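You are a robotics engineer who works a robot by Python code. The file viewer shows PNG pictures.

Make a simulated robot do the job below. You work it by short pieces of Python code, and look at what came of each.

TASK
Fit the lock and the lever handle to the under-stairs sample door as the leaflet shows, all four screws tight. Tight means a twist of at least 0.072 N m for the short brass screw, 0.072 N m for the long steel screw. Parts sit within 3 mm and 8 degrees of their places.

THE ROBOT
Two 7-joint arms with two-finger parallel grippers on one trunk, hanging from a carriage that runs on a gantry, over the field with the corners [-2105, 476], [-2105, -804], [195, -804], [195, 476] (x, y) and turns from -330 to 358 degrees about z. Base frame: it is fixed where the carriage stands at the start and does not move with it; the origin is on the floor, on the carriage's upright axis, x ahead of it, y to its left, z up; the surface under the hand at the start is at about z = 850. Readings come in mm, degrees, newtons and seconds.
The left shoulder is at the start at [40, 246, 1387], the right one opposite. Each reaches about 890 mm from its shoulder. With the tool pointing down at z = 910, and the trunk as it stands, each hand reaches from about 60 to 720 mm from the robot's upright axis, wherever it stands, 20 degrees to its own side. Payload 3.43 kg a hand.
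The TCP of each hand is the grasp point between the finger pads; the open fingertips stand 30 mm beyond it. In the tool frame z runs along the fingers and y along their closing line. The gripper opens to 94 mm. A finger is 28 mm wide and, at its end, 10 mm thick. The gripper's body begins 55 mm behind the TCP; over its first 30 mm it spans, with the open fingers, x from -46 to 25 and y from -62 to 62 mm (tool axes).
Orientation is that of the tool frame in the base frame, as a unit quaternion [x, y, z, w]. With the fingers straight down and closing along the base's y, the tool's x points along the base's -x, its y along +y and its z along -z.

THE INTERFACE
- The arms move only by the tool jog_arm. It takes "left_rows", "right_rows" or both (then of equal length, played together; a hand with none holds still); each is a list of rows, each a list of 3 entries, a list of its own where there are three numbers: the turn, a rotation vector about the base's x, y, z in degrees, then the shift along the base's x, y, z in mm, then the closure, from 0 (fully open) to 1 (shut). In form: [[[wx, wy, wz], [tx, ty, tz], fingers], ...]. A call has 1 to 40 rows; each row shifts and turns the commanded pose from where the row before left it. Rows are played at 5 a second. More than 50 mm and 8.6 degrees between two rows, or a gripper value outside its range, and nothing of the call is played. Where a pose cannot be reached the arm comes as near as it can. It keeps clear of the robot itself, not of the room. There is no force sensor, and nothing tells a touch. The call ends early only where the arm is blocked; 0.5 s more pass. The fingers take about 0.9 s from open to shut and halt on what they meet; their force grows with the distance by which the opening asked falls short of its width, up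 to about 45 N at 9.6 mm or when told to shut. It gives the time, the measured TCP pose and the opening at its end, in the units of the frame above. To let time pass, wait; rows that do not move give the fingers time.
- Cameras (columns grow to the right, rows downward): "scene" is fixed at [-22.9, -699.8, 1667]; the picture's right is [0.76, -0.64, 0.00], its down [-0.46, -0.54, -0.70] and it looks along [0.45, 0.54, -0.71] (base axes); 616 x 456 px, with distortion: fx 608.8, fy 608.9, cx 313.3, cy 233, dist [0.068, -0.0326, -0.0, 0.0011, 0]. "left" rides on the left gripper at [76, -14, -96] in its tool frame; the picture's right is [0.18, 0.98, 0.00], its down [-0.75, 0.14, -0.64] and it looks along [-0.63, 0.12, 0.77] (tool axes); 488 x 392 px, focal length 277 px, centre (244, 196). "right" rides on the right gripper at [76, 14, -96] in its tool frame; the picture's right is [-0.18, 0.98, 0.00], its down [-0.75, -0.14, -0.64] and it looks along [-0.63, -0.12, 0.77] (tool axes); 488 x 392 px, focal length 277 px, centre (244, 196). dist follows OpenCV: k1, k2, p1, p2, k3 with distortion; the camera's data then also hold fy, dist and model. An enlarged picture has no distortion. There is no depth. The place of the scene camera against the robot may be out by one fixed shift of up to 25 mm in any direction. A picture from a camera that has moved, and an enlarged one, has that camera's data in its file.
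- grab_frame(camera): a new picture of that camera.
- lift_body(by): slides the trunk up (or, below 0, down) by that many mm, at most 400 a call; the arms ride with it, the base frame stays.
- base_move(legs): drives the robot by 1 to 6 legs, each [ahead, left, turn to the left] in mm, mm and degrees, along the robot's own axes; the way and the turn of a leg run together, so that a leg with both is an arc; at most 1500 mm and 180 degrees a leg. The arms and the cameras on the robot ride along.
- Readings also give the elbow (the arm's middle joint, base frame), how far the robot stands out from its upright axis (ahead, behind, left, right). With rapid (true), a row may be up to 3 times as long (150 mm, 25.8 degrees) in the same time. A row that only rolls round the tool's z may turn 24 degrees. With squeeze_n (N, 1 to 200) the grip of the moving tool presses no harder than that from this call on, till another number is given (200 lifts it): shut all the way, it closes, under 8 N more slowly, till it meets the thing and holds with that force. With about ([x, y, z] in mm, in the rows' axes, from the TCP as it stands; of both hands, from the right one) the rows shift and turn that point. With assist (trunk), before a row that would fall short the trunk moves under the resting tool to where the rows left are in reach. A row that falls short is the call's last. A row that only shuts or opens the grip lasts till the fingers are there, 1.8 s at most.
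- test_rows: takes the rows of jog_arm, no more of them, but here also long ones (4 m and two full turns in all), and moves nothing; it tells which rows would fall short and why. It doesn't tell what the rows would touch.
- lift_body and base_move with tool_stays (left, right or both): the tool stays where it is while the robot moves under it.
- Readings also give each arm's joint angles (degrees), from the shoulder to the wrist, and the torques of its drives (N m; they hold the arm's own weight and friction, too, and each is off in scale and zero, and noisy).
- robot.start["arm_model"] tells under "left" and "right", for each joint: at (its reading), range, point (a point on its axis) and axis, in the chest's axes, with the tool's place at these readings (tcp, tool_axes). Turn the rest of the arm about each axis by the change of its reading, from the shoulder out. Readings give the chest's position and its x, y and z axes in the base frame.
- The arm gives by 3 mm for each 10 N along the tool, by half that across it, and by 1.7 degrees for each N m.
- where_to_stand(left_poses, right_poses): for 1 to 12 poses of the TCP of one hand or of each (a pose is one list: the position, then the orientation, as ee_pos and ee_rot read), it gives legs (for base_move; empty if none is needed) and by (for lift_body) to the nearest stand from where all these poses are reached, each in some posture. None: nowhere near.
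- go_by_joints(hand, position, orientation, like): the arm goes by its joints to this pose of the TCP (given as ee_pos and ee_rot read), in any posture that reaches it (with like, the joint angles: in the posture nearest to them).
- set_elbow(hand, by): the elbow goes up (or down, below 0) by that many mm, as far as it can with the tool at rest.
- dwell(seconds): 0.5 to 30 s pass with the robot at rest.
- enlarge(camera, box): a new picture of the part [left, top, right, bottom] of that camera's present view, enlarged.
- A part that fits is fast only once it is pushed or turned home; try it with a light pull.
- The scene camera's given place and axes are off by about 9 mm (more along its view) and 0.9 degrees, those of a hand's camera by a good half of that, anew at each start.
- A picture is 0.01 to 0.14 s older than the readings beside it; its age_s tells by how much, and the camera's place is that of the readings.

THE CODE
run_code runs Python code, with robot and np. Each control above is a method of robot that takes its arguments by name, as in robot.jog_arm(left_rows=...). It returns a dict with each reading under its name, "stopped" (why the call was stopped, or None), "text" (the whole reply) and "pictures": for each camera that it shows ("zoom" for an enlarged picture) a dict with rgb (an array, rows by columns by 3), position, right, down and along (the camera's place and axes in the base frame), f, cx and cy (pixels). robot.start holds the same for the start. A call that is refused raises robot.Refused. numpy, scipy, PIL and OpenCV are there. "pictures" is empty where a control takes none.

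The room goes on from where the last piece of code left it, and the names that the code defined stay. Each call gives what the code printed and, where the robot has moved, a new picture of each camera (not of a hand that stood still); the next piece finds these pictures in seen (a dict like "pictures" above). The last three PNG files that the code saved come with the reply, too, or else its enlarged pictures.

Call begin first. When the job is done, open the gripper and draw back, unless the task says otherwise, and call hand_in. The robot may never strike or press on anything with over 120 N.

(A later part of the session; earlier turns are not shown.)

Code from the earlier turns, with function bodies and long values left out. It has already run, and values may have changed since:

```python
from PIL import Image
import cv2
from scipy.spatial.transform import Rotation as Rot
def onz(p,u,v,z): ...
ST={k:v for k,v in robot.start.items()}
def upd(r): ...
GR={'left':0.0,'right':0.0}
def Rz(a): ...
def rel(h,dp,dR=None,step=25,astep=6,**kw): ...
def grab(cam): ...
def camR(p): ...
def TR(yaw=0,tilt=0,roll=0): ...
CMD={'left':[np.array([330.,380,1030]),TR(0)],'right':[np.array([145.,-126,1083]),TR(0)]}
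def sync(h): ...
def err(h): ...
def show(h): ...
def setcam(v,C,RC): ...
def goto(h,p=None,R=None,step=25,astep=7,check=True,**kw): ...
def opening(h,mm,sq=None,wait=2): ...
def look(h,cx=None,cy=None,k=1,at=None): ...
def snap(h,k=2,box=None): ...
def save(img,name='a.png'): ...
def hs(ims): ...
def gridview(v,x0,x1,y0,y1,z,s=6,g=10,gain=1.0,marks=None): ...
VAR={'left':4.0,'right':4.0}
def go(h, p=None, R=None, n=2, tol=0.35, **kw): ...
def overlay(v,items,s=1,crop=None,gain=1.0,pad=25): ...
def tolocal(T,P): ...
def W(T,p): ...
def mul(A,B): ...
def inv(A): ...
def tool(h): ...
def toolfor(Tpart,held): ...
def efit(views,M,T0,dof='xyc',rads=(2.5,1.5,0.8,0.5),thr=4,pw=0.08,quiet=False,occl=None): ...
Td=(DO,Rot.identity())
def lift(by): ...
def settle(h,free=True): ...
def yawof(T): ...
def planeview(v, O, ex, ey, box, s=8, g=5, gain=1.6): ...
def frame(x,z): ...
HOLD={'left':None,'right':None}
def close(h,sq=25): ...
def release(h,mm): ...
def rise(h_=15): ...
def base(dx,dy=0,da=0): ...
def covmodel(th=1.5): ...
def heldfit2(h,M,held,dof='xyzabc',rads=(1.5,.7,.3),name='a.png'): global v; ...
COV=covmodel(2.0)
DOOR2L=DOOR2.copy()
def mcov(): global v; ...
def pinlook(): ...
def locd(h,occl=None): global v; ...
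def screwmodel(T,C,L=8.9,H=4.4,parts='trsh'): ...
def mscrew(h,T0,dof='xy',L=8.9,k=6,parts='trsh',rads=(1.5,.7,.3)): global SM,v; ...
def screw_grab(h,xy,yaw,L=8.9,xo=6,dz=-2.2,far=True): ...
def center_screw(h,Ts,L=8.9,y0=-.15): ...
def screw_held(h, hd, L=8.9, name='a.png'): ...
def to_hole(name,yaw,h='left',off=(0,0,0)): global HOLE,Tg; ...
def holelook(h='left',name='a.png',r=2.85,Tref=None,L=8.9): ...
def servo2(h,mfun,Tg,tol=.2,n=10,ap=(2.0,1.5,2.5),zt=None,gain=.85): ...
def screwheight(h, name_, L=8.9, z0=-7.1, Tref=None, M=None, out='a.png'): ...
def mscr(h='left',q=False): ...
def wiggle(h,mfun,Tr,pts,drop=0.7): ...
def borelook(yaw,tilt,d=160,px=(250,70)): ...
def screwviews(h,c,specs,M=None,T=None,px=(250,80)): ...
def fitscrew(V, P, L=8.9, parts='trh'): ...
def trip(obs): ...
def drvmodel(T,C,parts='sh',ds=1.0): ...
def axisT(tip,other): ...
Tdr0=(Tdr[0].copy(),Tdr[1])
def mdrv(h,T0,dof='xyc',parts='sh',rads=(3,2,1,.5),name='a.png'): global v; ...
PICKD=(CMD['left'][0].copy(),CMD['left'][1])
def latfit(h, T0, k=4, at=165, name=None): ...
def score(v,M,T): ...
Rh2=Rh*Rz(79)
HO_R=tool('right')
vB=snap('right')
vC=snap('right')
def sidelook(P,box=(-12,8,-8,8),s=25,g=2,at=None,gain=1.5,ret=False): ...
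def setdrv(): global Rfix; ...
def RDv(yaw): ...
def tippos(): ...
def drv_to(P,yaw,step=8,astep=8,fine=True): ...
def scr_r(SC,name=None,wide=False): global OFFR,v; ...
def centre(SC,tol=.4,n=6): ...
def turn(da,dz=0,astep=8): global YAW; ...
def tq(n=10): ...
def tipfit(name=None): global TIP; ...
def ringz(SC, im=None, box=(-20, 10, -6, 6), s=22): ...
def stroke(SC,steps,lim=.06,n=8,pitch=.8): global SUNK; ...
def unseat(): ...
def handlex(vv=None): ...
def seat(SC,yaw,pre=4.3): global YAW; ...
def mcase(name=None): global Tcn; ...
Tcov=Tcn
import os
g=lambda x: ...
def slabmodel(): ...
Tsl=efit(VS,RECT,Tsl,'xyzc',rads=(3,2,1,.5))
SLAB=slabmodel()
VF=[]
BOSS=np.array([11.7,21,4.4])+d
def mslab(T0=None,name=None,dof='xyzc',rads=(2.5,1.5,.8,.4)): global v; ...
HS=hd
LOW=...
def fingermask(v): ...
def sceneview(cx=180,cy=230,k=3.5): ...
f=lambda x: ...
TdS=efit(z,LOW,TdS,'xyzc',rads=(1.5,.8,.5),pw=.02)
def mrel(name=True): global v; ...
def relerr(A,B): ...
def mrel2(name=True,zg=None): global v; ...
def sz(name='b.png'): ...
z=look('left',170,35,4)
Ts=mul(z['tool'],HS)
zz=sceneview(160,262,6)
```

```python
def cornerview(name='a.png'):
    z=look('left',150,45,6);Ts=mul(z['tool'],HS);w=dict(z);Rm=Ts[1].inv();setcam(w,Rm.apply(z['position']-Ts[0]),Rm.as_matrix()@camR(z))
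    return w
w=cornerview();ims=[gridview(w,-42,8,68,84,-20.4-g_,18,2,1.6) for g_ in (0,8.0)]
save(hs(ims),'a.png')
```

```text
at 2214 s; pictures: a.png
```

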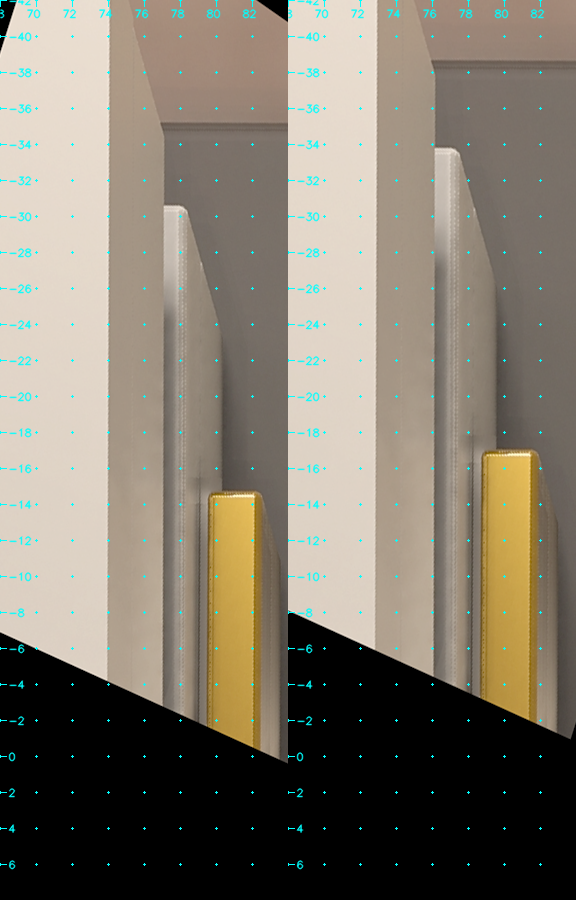

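```python
for dp,da in [((.4,0,0),-.5),((0,-.5,0),0),((.5,0,0),-.3),((-1,-.3,0),0)]:
    rel('left',dp,Rz(da),free=False);settle('left',False);B,hd=mrel2(False,zg=30.4);sz()
    if err('left')[2]<.7 and B[0][1]<-.9: break
```

```text
z 10.0 d1 [-0.38 -0.51] d2 [-0.38 -0.59] yaw -0.04 | in hand z 29.73 [ 0.27 -0.22 -0.06] err z 1.6
   heights d1 9.3 d2 9.3 boss 9.6 far front 9.9 sc 5.9
z 10.0 d1 [-0.38 -0.5 ] d2 [-0.38 -0.6 ] yaw -0.05 | in hand z 29.73 [ 0.26 -0.22 -0.06] err z 1.6
   heights d1 9.3 d2 9.3 boss 9.6 far front 9.9 sc 5.9
z 10.0 d1 [-0.43 -0.27] d2 [-0.43 -0.94] yaw -0.32 | in hand z 29.72 [ 0.28 -0.22 -0.06] err z 2.4
   heights d1 9.4 d2 9.2 boss 9.8 far front 10.0 sc 5.9
z 10.0 d1 [-0.46 -0.31] d2 [-0.47 -1.09] yaw -0.37 | in hand z 29.72 [ 0.28 -0.22 -0.06] err z 2.4
   heights d1 9.2 d2 9.0 boss 9.8 far front 10.1 sc 5.9
at 2217 s; pictures: scene, b.png
```

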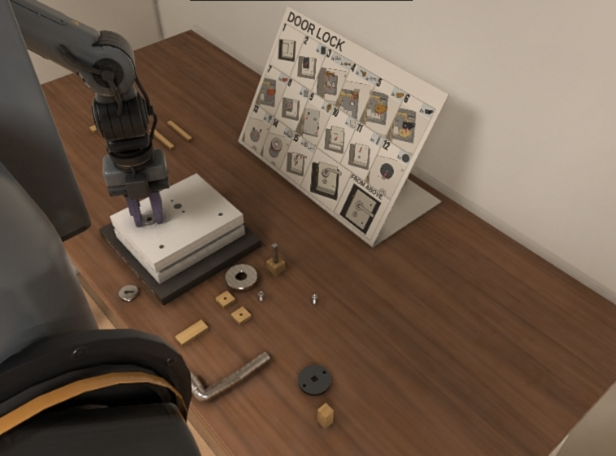

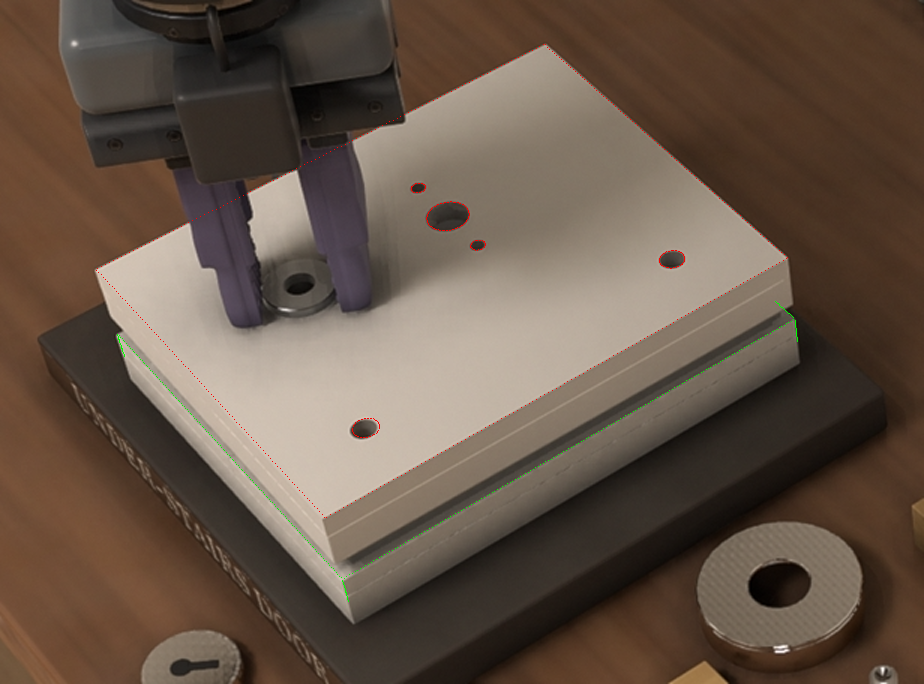

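```python
x=VF[3];O=W(Tsl,[0,76.85,0]);ex=Tsl[1].apply([1,0,0])
a=planeview(x,O,[0,0,-1],ex,(-4,28,-40,10),s=12,g=2,gain=1.6);b=planeview(x,O,[0,0,-1],ex,(-4,28,100,150),s=12,g=2,gain=1.6)
save(hs([a,b]),'a.png')
z=look('left',215,30,3.5);Ts=mul(z['tool'],HS);w=dict(z);Rm=Ts[1].inv();setcam(w,Rm.apply(z['position']-Ts[0]),Rm.as_matrix()@camR(z))
save(hs([cv2.resize(z['rgb'],None,fx=1.8,fy=1.8)[:500],gridview(w,-10,30,68,84,-22,18,2,1.8)]),'c.png')
```

```text
at 2217 s; pictures: a.png, c.png
```

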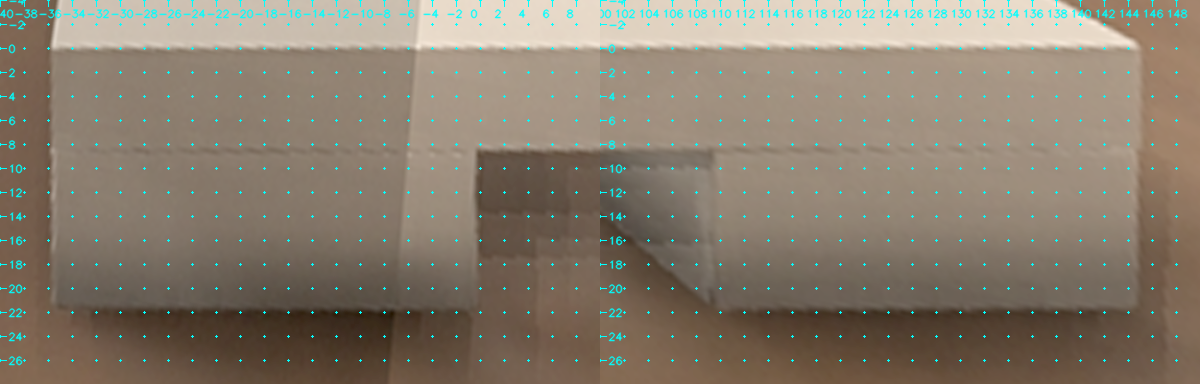

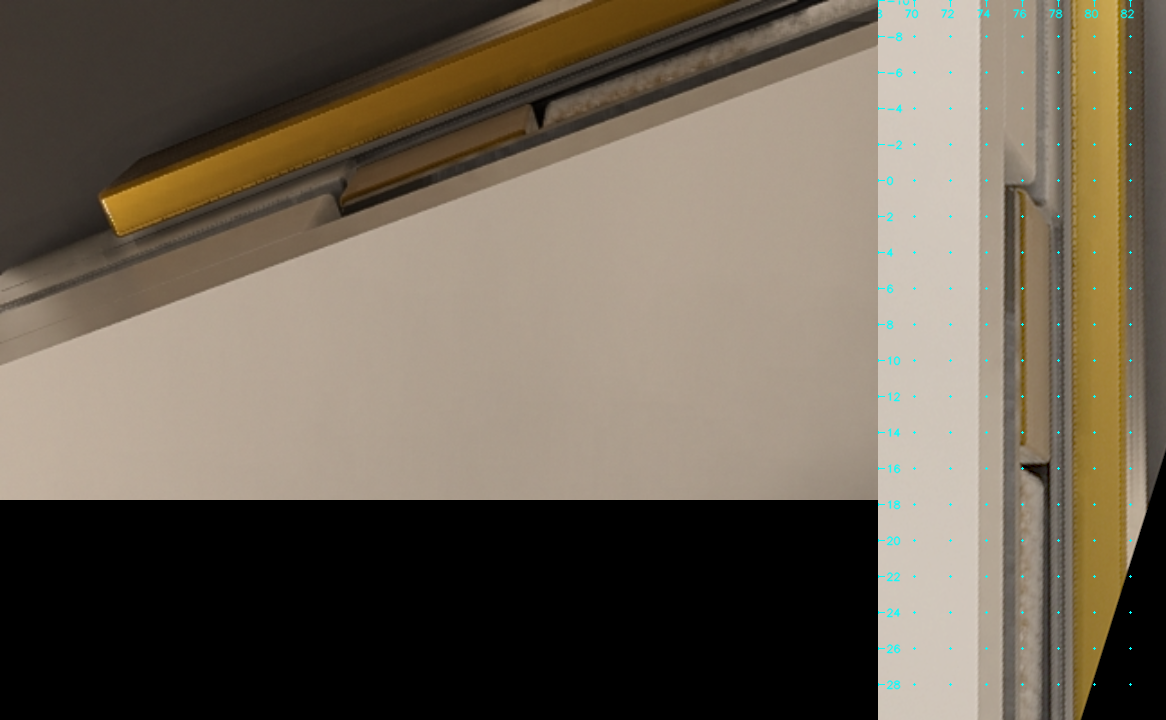

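```python
PL0=tool('left')
rise(20);lift(25);settle('left');T,hd=mslab(mul(tool('left'),HS),dof='xyzabc')
goto('left',CMD['left'][0]+[0,130,10],step=9);settle('left')
zz=sceneview(178,228,4.2)
TdS2=efit(zz,DOOR2L,TdS,'xyzc',rads=(1.5,.8,.5),pw=.02);print(TdS2[0]-TdS[0])
Tq=efit(zz,COV,mul(TdS2,mul(inv(Td),Tcov)),'xyc',rads=(2,1,.5),pw=.02);Tn=mul(Td,mul(inv(TdS2),Tq));print('cover',Tn[0],yawof(Tn),'was',Tcov[0],yawof(Tcov))
save(overlay(zz,[(DOOR2L,TdS2),(COV,Tq)],2),'b.png')
print([np.round(W(Tn,[a,b,2])[:2]-Td[0][:2],2) for a in (-.32,108.12) for b in (-.6,75.55)])
```

```text
large error left [ 0.31 -0.57 -7.97  0.14 -0.11 -0.16]
boss in tool [-0.3   0.03 29.8 ] rot [ 0.55 -0.36  0.27] open 24.5 sc 7.3
  fit [243.38  53.83 887.25] rot [0.   0.   1.14] n 824 / 912 in0.2: 0.85
[-1.82 -3.72  3.55]
  fit [244.27  53.63 893.77] rot [0.   0.   1.13] n 520 / 628 in0.2: 0.72
cover [250.89  25.98 898.02] -0.01445700763770903 was [250.64  26.71 898.02] -0.11318991630711107
[array([ 0.57, -0.82]), array([ 0.59, 75.33]), array([109.01,  -0.85]), array([109.03,  75.3 ])]
at 2225 s; pictures: scene, right, left, b.png
```

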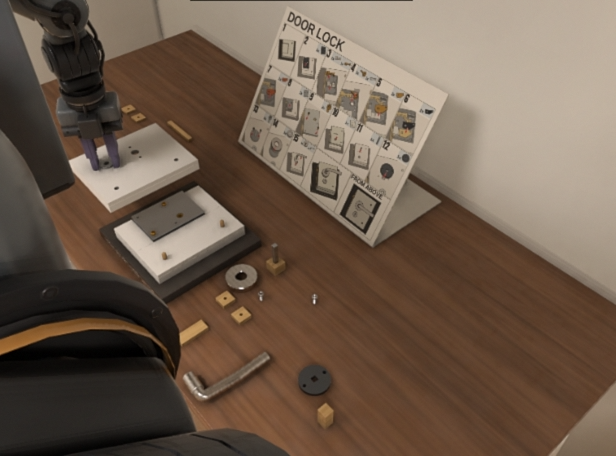

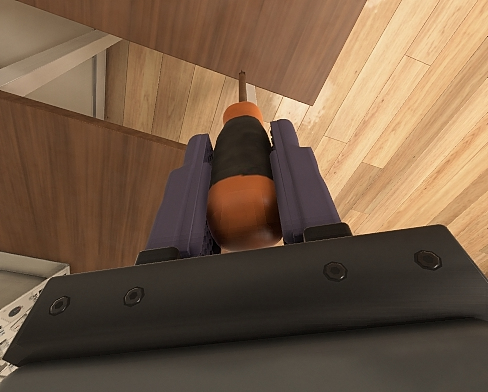

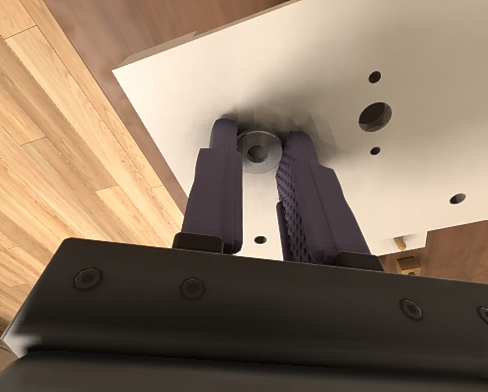

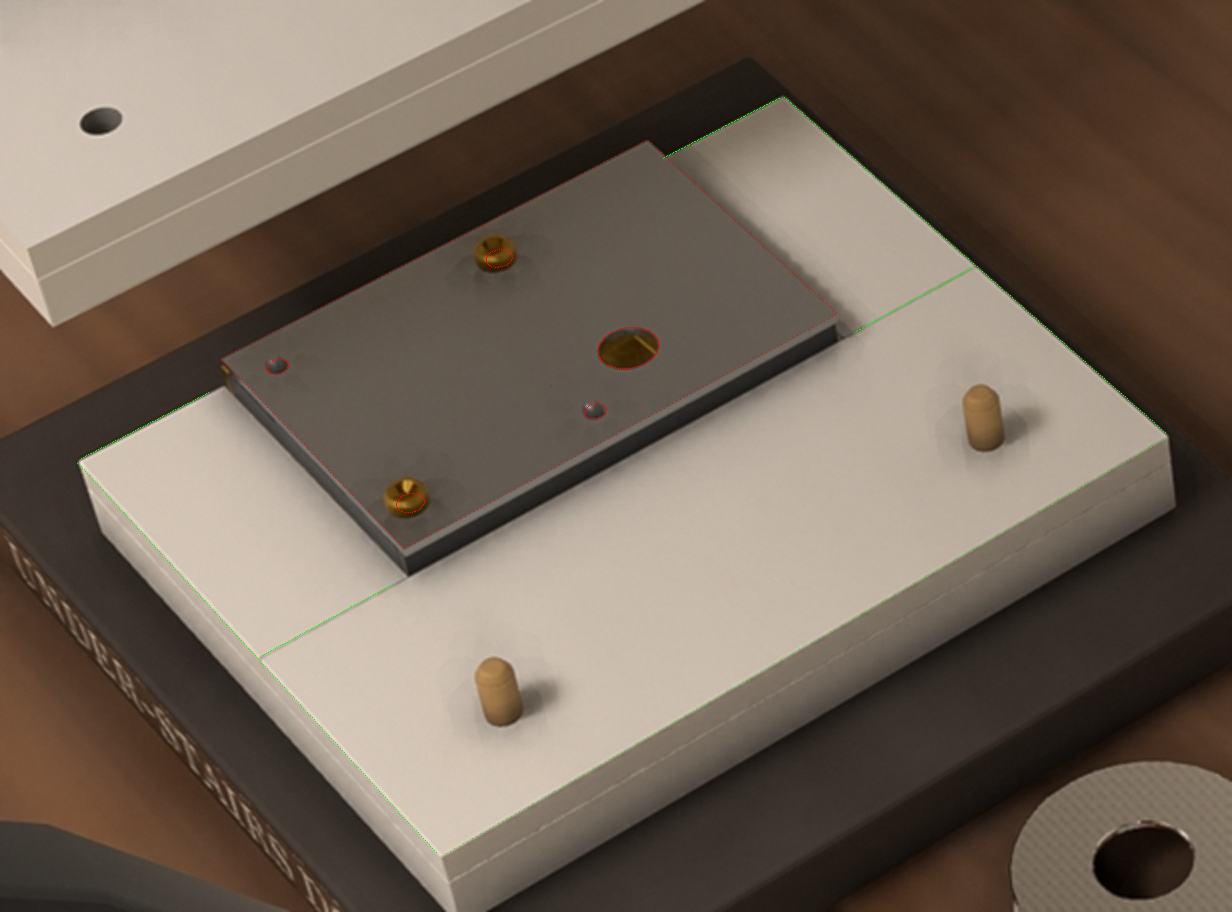

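```python
show('left');T,hd=mslab(mul(tool('left'),HS),dof='xyzabc');HS=hd
goto('left',[CMD['left'][0][0],CMD['left'][0][1],995],step=8)
goto('left',[262,48,995],TR(-118),step=10,astep=2);goto('left',[350,-330,995],TR(-112),step=10,astep=2)
Pq,Rq=toolfor((Tsl[0]+[-15,0,0],Tsl[1]),HS)
goto('left',[Pq[0],Pq[1],995],Rq,step=9,astep=2);go('left',Pq+[0,0,12],Rq,step=7);settle('left');show('left')
T,hd=mslab(mul(tool('left'),HS),dof='xyzabc')
lift(-6);lift(-3);print(err('left'))
for i in range(5):
    lift(-1.5);e=err('left');print(e)
    if e[2]>1.6: break
T,hd=mslab(mul(tool('left'),HS),dof='xyzabc')
```

```text
left cmd [261.45 178.92 998.25] err [-0.25  0.18 -0.35  0.03 -0.02 -0.03] open 24.5 q [  84   81 -123   87  -52    1  -22]
boss in tool [-0.3   0.01 29.8 ] rot [ 0.54 -0.35  0.27] open 24.5 sc 7.9
left cmd [ 411.49 -396.48  912.67] err [-0.19 -0.52 -0.47 -0.15 -0.02 -0.14] open 24.5 q [  68   -1 -112   52  -59   -5   38]
boss in tool [-0.31 -0.   29.82] rot [ 0.62 -0.35  0.25] open 24.5 sc 7.2
[-2.19  0.38 -1.47 -0.15 -0.02 -0.14]
[-1.69 -0.72 -0.17 -0.15 -0.02 -0.14]
[ 0.81  0.18  1.53 -0.06  0.05 -0.14]
[ 0.91  0.18  3.13 -0.06  0.05 -0.14]
boss in tool [-0.31 -0.02 29.83] rot [ 0.69 -0.42  0.25] open 24.5 sc 7.4
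at 2247 s; pictures: scene, right, left, 5893_zoom.png, 5894_zoom.png, 5895_zoom.png
```

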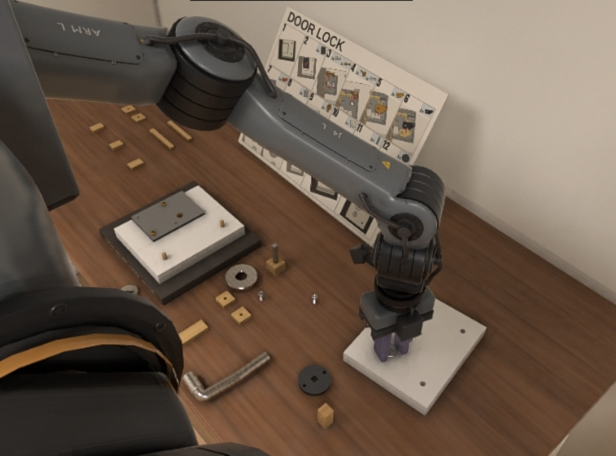

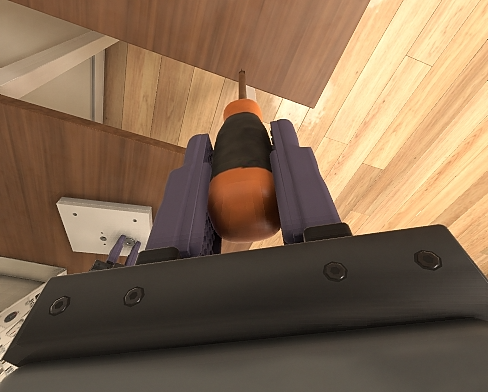

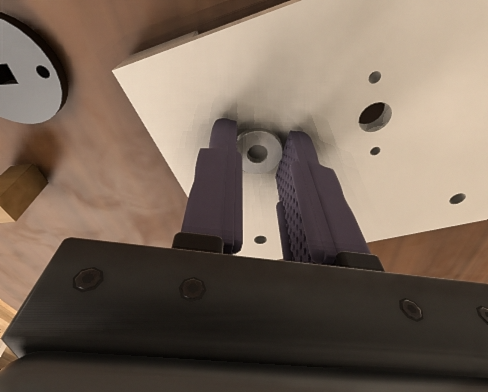

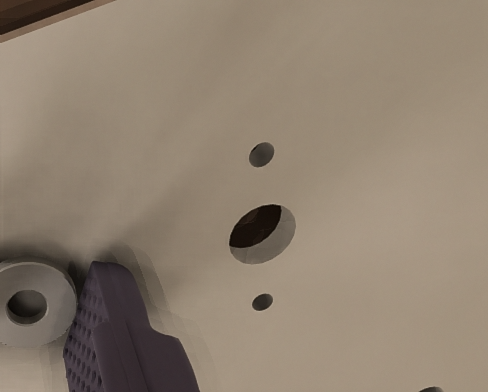

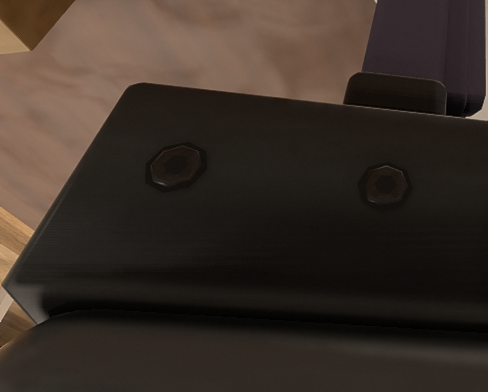

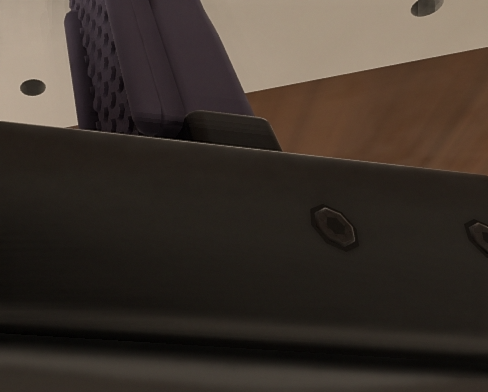

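```python
print(ST['right_opening'],ST['right_ee_pos'],ST['chest position'],GR,HOLD)
vv2=snap('right');save(np.hstack([x['rgb'][100:540,330:650] for x in (vC,vv2)]),'b.png')
print(sorted(os.listdir('pics'))[-12:])
```

```text
29.5 [300.9, -858.9, 1195.7] [-80.1, -407.7, 1456.1] {'left': 1.0, 'right': 1.0} {'left': 24.5, 'right': 29.6}
['993_zoom.json', '993_zoom.png', '994_zoom.json', '994_zoom.png', '995_zoom.json', '995_zoom.png', '996_zoom.json', '996_zoom.png', '998_left.json', '998_left.png', '999_zoom.json', '999_zoom.png']
at 2247 s; pictures: b.png
```

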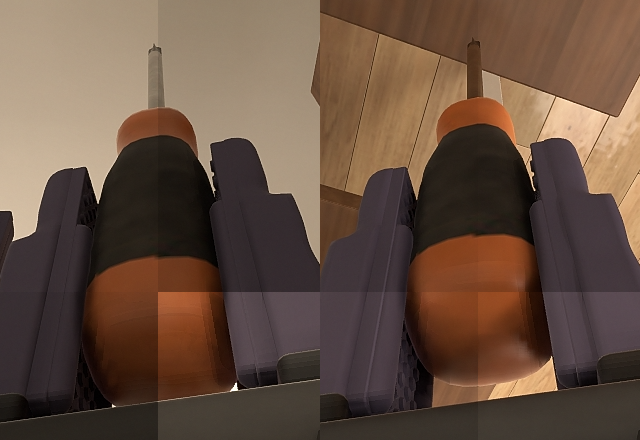

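```python
print(ST['right_joint angles'],ST['right_joint torques'],ST['right_ee_rot'],err('right'))
r0=handlex(vv2)[1]
def hrow():
    z=grab('right');col=z['rgb'][150:195,240:250,0].astype(float).mean(1);d=col[2:]-col[:-2];k=np.argmax(d);w=d[max(k-1,0):k+2];return 151+k+float((w*np.arange(len(w))).sum()/w.sum())-1
print(hrow());upd(robot.dwell(seconds=4));print(hrow(),ST['right_opening'])
import json,glob
fs=sorted(glob.glob('pics/*_right.json'),key=lambda f:int(os.path.basename(f).split('_')[0]))[-22:]
for f in fs:
    j=json.load(open(f));im_=np.array(Image.open(f[:-5]+'.png'))[...,:3];col=im_[150:195,240:250,0].astype(float).mean(1);d=col[2:]-col[:-2]
    print(f,151+np.argmax(d),np.round(j.get('position',[0,0,0]),1))
```

```text
[133.9, 78.2, -138.5, 115.7, -81.4, 4.2, 4.5] [11.78, -8.88, 10.24, -1.51, -0.15, 0.09, -0.04] [0.866, -0.5, 0.008, 0.001] [-0.7  -0.3  -8.77  0.06  0.1  -0.  ]
167.15270506108203
167.1474304970514 29.5
pics/5481_right.json 175 [ 253.4 -405.4 1297.6]
pics/5487_right.json 175 [ 247.2 -403.2 1302.4]
pics/5496_right.json 175 [ 324.5 -758.3 1252.8]
pics/5523_right.json 175 [ 325.  -932.9 1252.5]
pics/5535_right.json 175 [ 325.1 -932.9 1252.6]
pics/5549_right.json 175 [ 325.  -932.9 1252.5]
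pics/5584_right.json 175 [ 325.1 -933.4 1247.5]
pics/5616_right.json 175 [ 326.  -932.3 1255.7]
pics/5630_right.json 175 [ 326.2 -932.2 1258.7]
pics/5660_right.json 175 [ 325.6 -932.  1293.1]
pics/5670_right.json 175 [ 325.  -931.3 1277.4]
pics/5733_right.json 175 [ 325.  -931.3 1277.5]
pics/5763_right.json 175 [ 326.3 -934.  1271.3]
pics/5773_right.json 175 [ 324.8 -932.2 1269.9]
pics/5784_right.json 175 [ 325.7 -932.5 1272.5]
pics/5809_right.json 175 [ 325.2 -931.3 1271.4]
pics/5847_right.json 175 [ 325.3 -931.1 1271.3]
pics/5863_right.json 175 [ 325.7 -931.7 1307.1]
pics/5896_right.json 167 [ 324.4 -932.6 1293.4]
pics/5897_right.json 167 [ 324.4 -932.6 1293.4]
pics/5902_right.json 167 [ 324.4 -932.6 1293.4]
pics/5904_right.json 167 [ 324.7 -932.8 1293.6]
at 2251 s; pictures: scene
```

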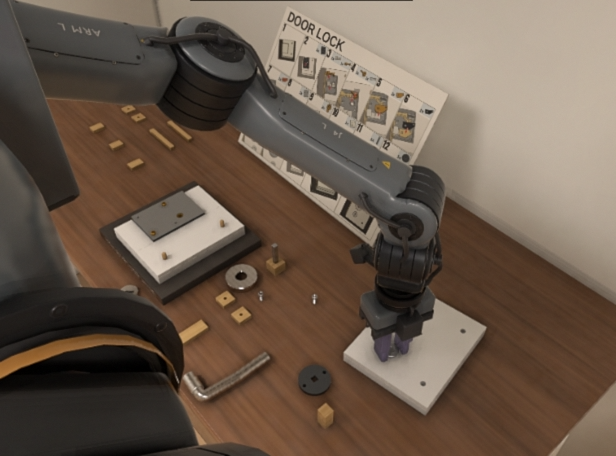

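```python
sync('right');VAR['right']=1
lift(2);close('left',5);release('left',36);rise(15);settle('left');Tsl,hd=mslab(mul((CMD['left'][0]-[0,0,15],CMD['left'][1]),HS));print(Tsl[0],yawof(Tsl))
goto('left',CMD['left'][0]+[0,0,60],step=15);goto('left',[330,-200,1080],TR(-110))
lift(-45);print(ST['chest position'],ST['right_ee_pos'],hrow())
base(-50,410,0);print(hrow(),ST['right_opening']);show('right');show('left')
```

```text
closed left 24.7
boss in tool [-0.36  0.76 44.98] rot [ 0.55 -0.35 -0.42] open 35.9 sc 2.5
[ 403.95 -420.58  870.67] 9.3241681996842
[-78.6, -408.2, 1422.0] [301.9, -858.6, 1164.0] 167.1423141891892
chest [-131.0, 2.2, 1422.0] [-131.5, 1.0, 0.3]
167.14280031821798 29.5
right cmd [ 251.5 -447.2 1163.6] err [0. 0. 0. 0. 0. 0.] open 29.5 q [ 134   78 -139  116  -82    4    5]
left cmd [ 275.2  211.5 1033.9] err [0. 0. 0. 0. 0. 0.] open 35.9 q [  86   43 -109  112  -71  -10   48]
at 2265 s; pictures: scene, right, left, 5915_zoom.png, 5916_zoom.png, 5917_zoom.png
```

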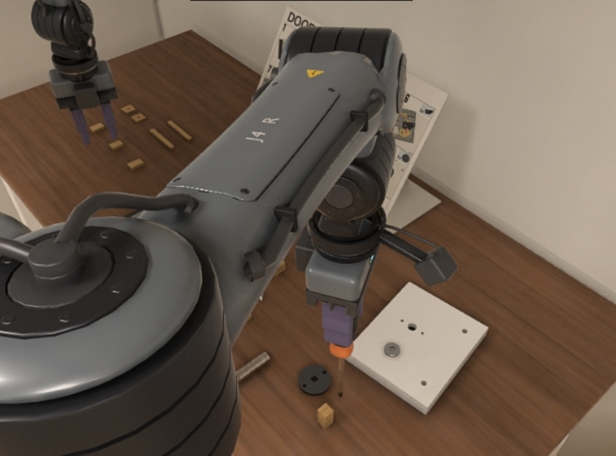

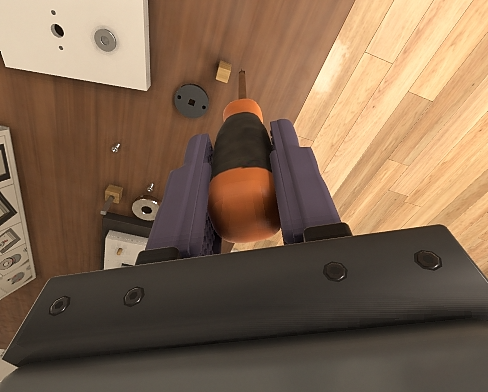

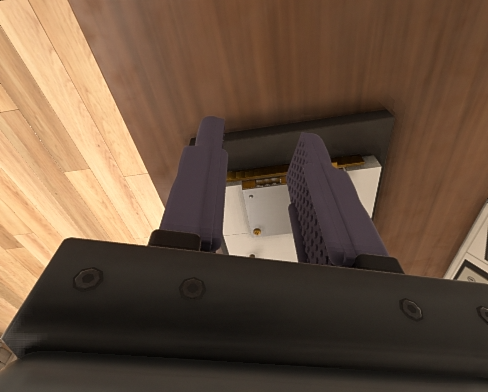

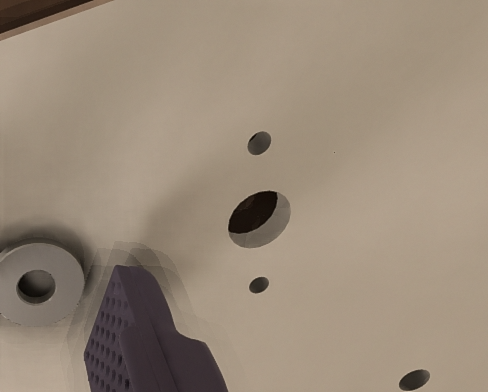

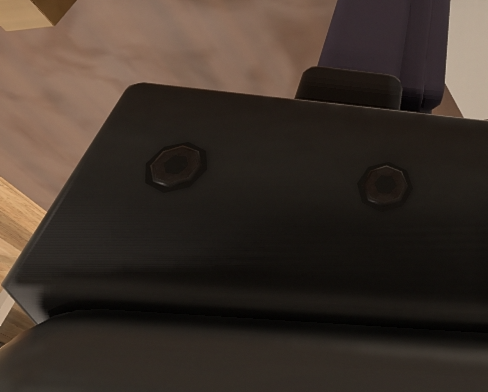

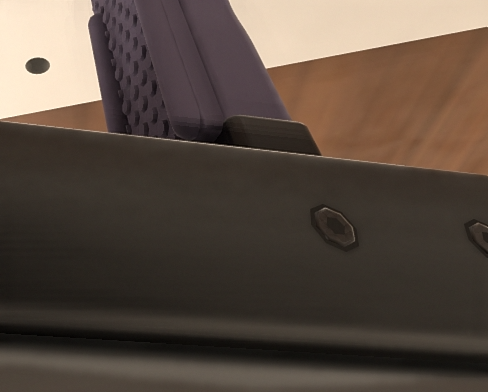

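```python
opening('left',50,wait=3);goto('left',[300,430,1120],TR(-90))
goto('right',[285,-250,1160],TR(170),step=15,astep=5);goto('right',[285,-40,1160],TR(170),step=15)
goto('right',[300,100,1150],Rh2,step=15,astep=5);go('right',HO_R[0],Rh2,step=12);settle('right');show('right');print(hrow())
Tdw=axisT(W(tool('right'),[-1,1.4,178]),W(tool('right'),[2,0,0]))
goto('left',[301,W(Tdw,[0,0,116])[1],1125],TR(-90));go('left',[302,W(Tdw,[0,0,116])[1],1100],TR(-90),step=10);settle('left')
vl=snap('left');vr=snap('right')
save(overlay(vl,[(drvmodel(Tdw,vl['position']),Tdw)])[:540],'a.png');save(overlay(vr,[(drvmodel(Tdw,vr['position']),Tdw)])[:540],'b.png')
```

```text
right cmd [ 300.63  158.59 1041.41] err [-0.23  0.21 -0.11 -0.01  0.03  0.06] open 29.5 q [  54   18 -105   77   17   30  -43]
167.12363636363636
at 2289 s; pictures: scene, right, left, a.png, b.png
```

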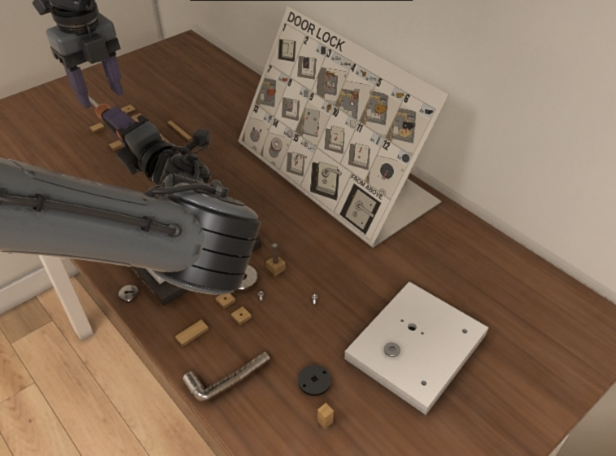

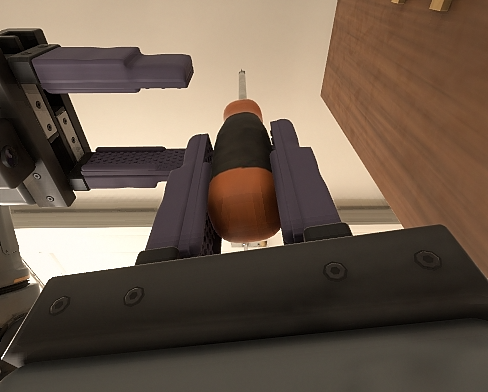

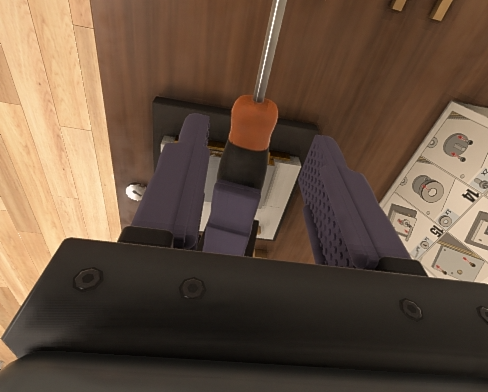

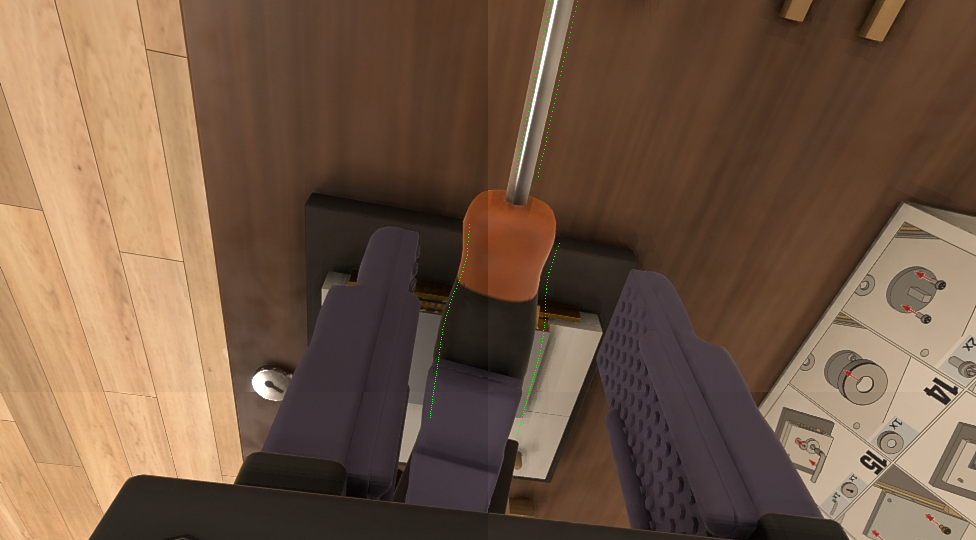

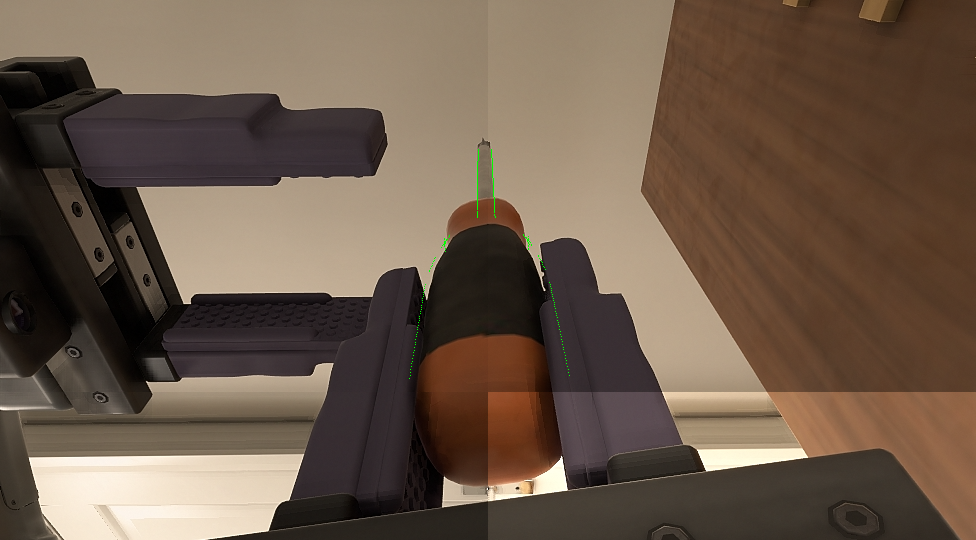

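```python
J=onz(vl,518,200,W(Tdw,[0,0,102])[2]);sJ=tolocal(Tdw,J);print('junction',sJ)
Tdw=(Tdw[0]+Tdw[1].apply([0,0,sJ[2]-102.2]),Tdw[1])
M=drvmodel(Tdw,vl['position']);M=M[M[:,2]<145];T=efit(vl,M,Tdw,'xc',rads=(3,2,1,.5));Tdw=T;print(W(T,[0,0,116]),T[1].apply([0,0,1]))
ax=T[1].apply([0,0,1]);tz=np.array([0,0,-1.]);tz=tz-ax*(tz@ax);tz/=np.linalg.norm(tz);Rg2=frame(-ax,tz);Pg2=W(T,[0,0,116])-tz*19.6
go('left',Pg2+[0,0,12],Rg2,step=10);go('left',Pg2,Rg2,step=4);settle('left')
vl=snap('left');M=drvmodel(Tdw,vl['position']);M=M[M[:,2]<140];T=efit(vl,M,Tdw,'xc',rads=(2,1,.5),quiet=True);hd=mul(inv(vl['tool']),T);print(W(hd,[0,0,116]),hd[1].apply([0,0,1]))
save(overlay(vl,[(M,T)])[:540],'a.png')
```

```text
junction [ -1.    -0.   102.11]
  fit [ 299.47  336.69 1039.84] rot [89.37  0.    0.29] n 140 / 228 in0.2: 0.64
[ 300.07  220.7  1041.11] [ 0.01 -1.    0.01]
[-0.2  -0.33 19.83] [-1.  0.  0.]
at 2292 s; pictures: scene, left, a.png
```

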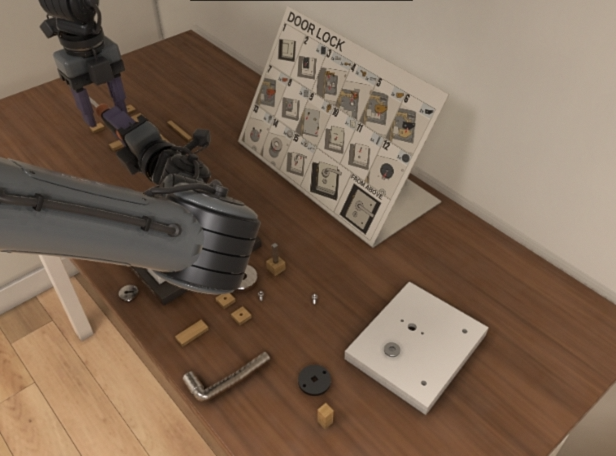

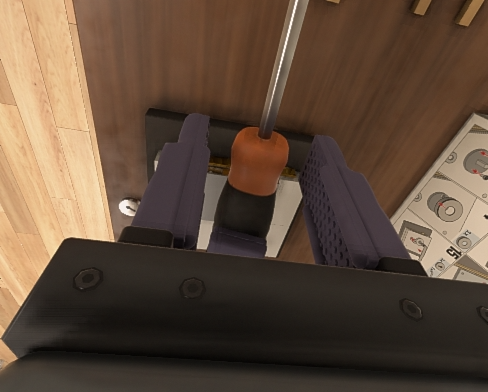

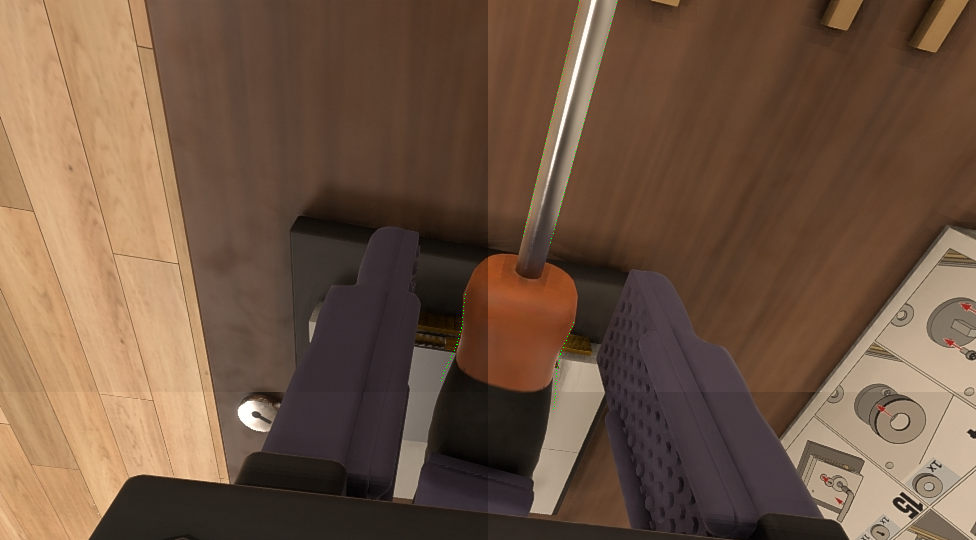

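```python
close('left',15);close('left',45);close('right',5);release('right',56)
rel('right',[0,-100,0],step=15);goto('right',[300,-150,1070],Rh2,step=20);goto('right',[260,-330,1060],TR(120),step=20)
vl=snap('left');save(np.hstack([vB['rgb'][:1,:1].repeat(520,0),vl['rgb'][:520,330:720]]),'a.png')
goto('left',[300,400,1060],TR(-120),step=15,astep=5);goto('left',PICKD[0]+[0,0,150],PICKD[1],step=15,astep=5);go('left',PICKD[0]+[0,0,10],PICKD[1],step=12);settle('left');show('left')
```

```text
closed left 27.3
closed left 26.6
closed right 29.9
left cmd [326.94 592.44 893.81] err [ 0.06  0.76 -0.01 -0.2   0.04 -0.01] open 26.6 q [  71   50 -122   45  -49   23  -60]
at 2318 s; pictures: scene, right, left, a.png
```

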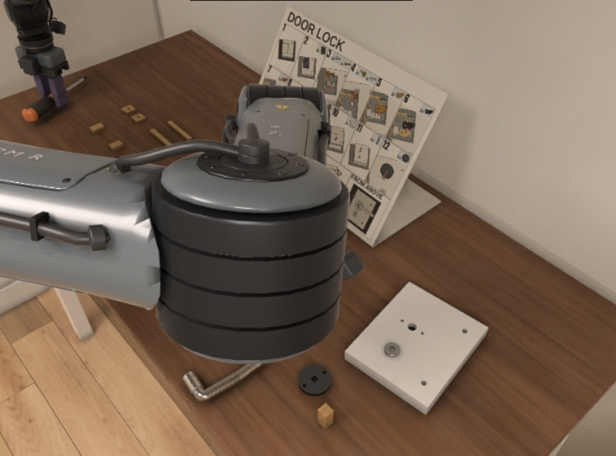

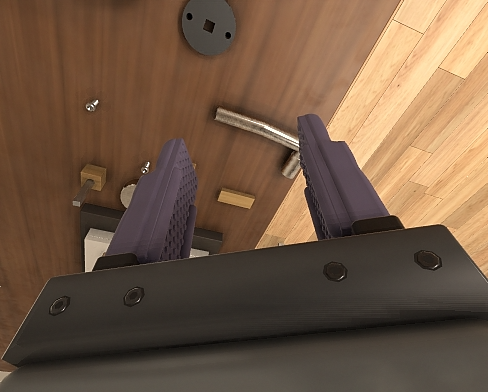

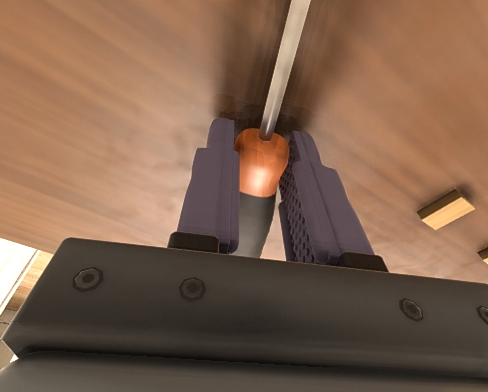

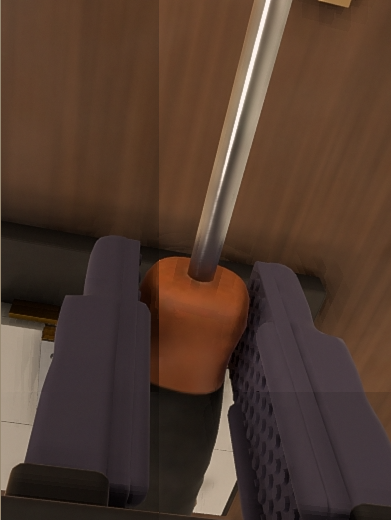

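```python
def touchdown(h,first,step=1.2,n=7,lim=1.3):
    lift(-first);prev=0
    for i in range(n):
        lift(-step);e=np.mean([err(h)[2],(upd(robot.jog_arm(**{h+'_rows':[[[0,0,0],[0,0,0],float(GR[h])]]})),err(h)[2])[1]]);print('%.1f'%e,end=' ')
        if e>lim and prev>lim-1.1: print('touch',CMD[h][0][2]);return True
        prev=e
    print('no touch',CMD[h][0][2]);return False
touchdown('left',7.5)
lift(1.2) ;close('left',4);release('left',34);upd(robot.dwell(seconds=1));release('left',50);rise(15);lift(20);settle('left')
T=mdrv('left',Tdr0,dof='xyc');print(W(T,[0,0,116])-W(Tdr0,[0,0,116]))
```

```text
1.5 0.4 0.3 0.0 1.0 2.1 touch 879.1062086047623
closed left 26.9
[-4.68 -2.92  0.  ]
at 2332 s; pictures: scene, right, left, a.png
```

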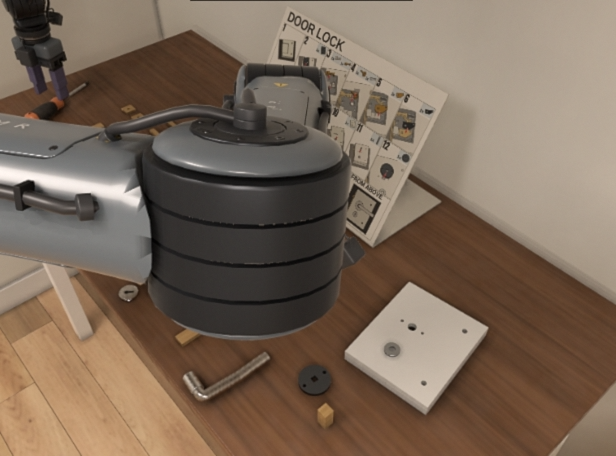

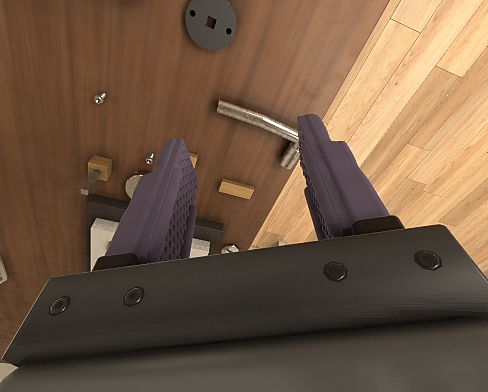

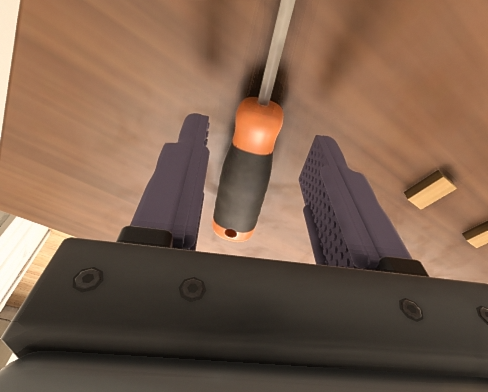

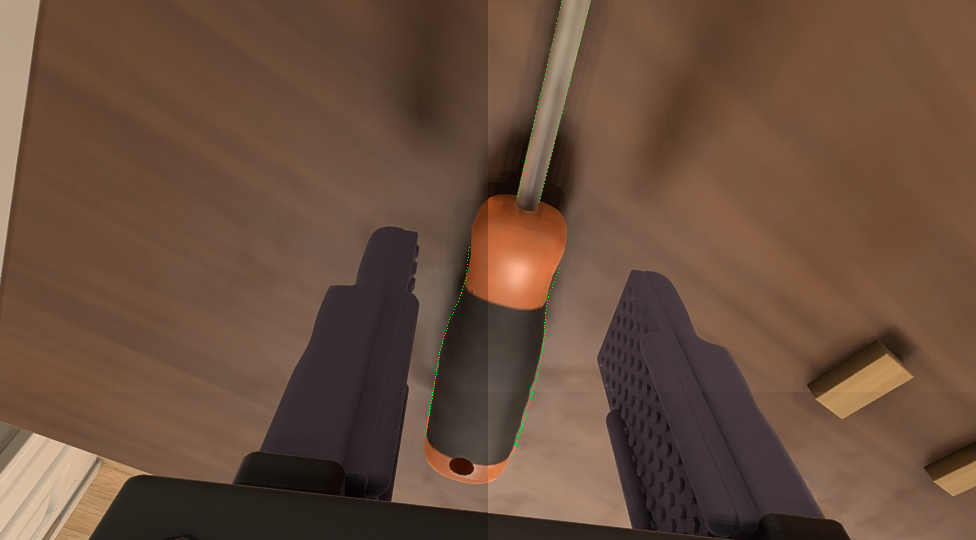

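```python
rel('left',[0,0,100],step=20);opening('left',90,wait=3)
goto('left',[311,300,1030],TR(-180));goto('left',[311,66,990],TR(-180));go('left',[311,66,zt0+25] if 'zt0' in globals() else [311,66,893.3+29.5+25],TR(-180),step=12);settle('left')
Tcn=Tn;mcase('a.png')
```

```text
tcp [310.28  65.57 947.95] cover [ 0.46 -0.65  0.  ] yaw -0.08
at 2343 s; pictures: scene, left, a.png
```

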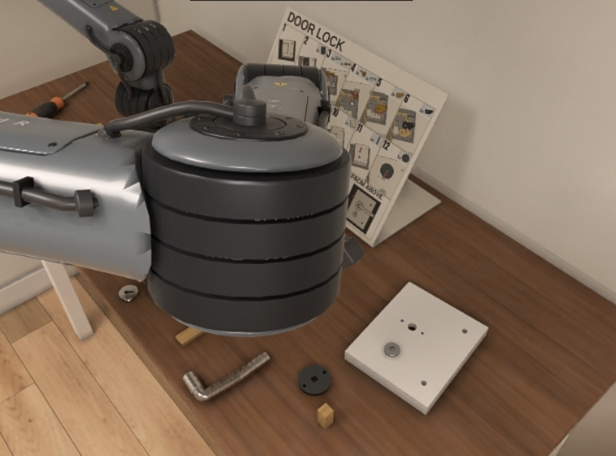

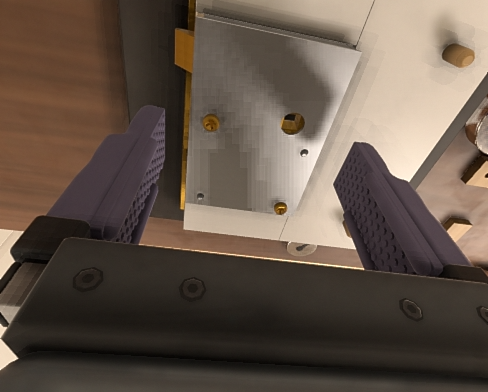

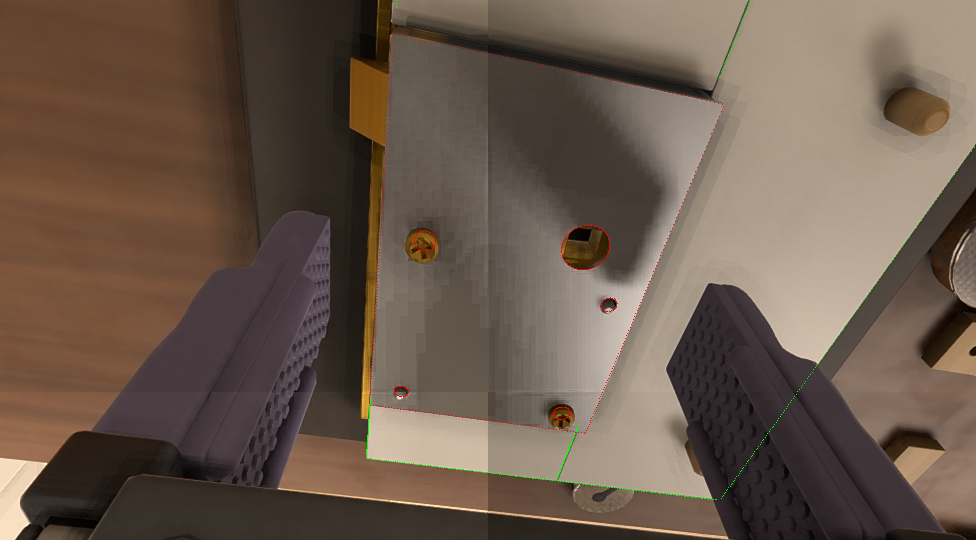

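```python
lift(-15);lift(-9.5);mcase()
close('left',10);mcase('a.png')
for i in range(5):
    e=27.65-Tcn[0][1]-np.radians(yawof(Tcn))*54
    if abs(e)<.25: break
    rel('left',[0,np.clip(e,-.7,.7),0],free=False);settle('left',False);mcase('a.png')
```

```text
tcp [312.42  64.28 922.85] cover [ 1.71 -0.9   0.  ] yaw -0.11
closed left 76.3
tcp [312.24  64.34 922.49] cover [ 2.29 -0.43  0.  ] yaw -0.17
tcp [312.44  64.45 922.51] cover [ 2.51 -0.38  0.  ] yaw -0.10
tcp [312.39  65.24 922.5 ] cover [2.51 0.37 0.  ] yaw -0.06
at 2359 s; pictures: scene, right, left, a.png
```

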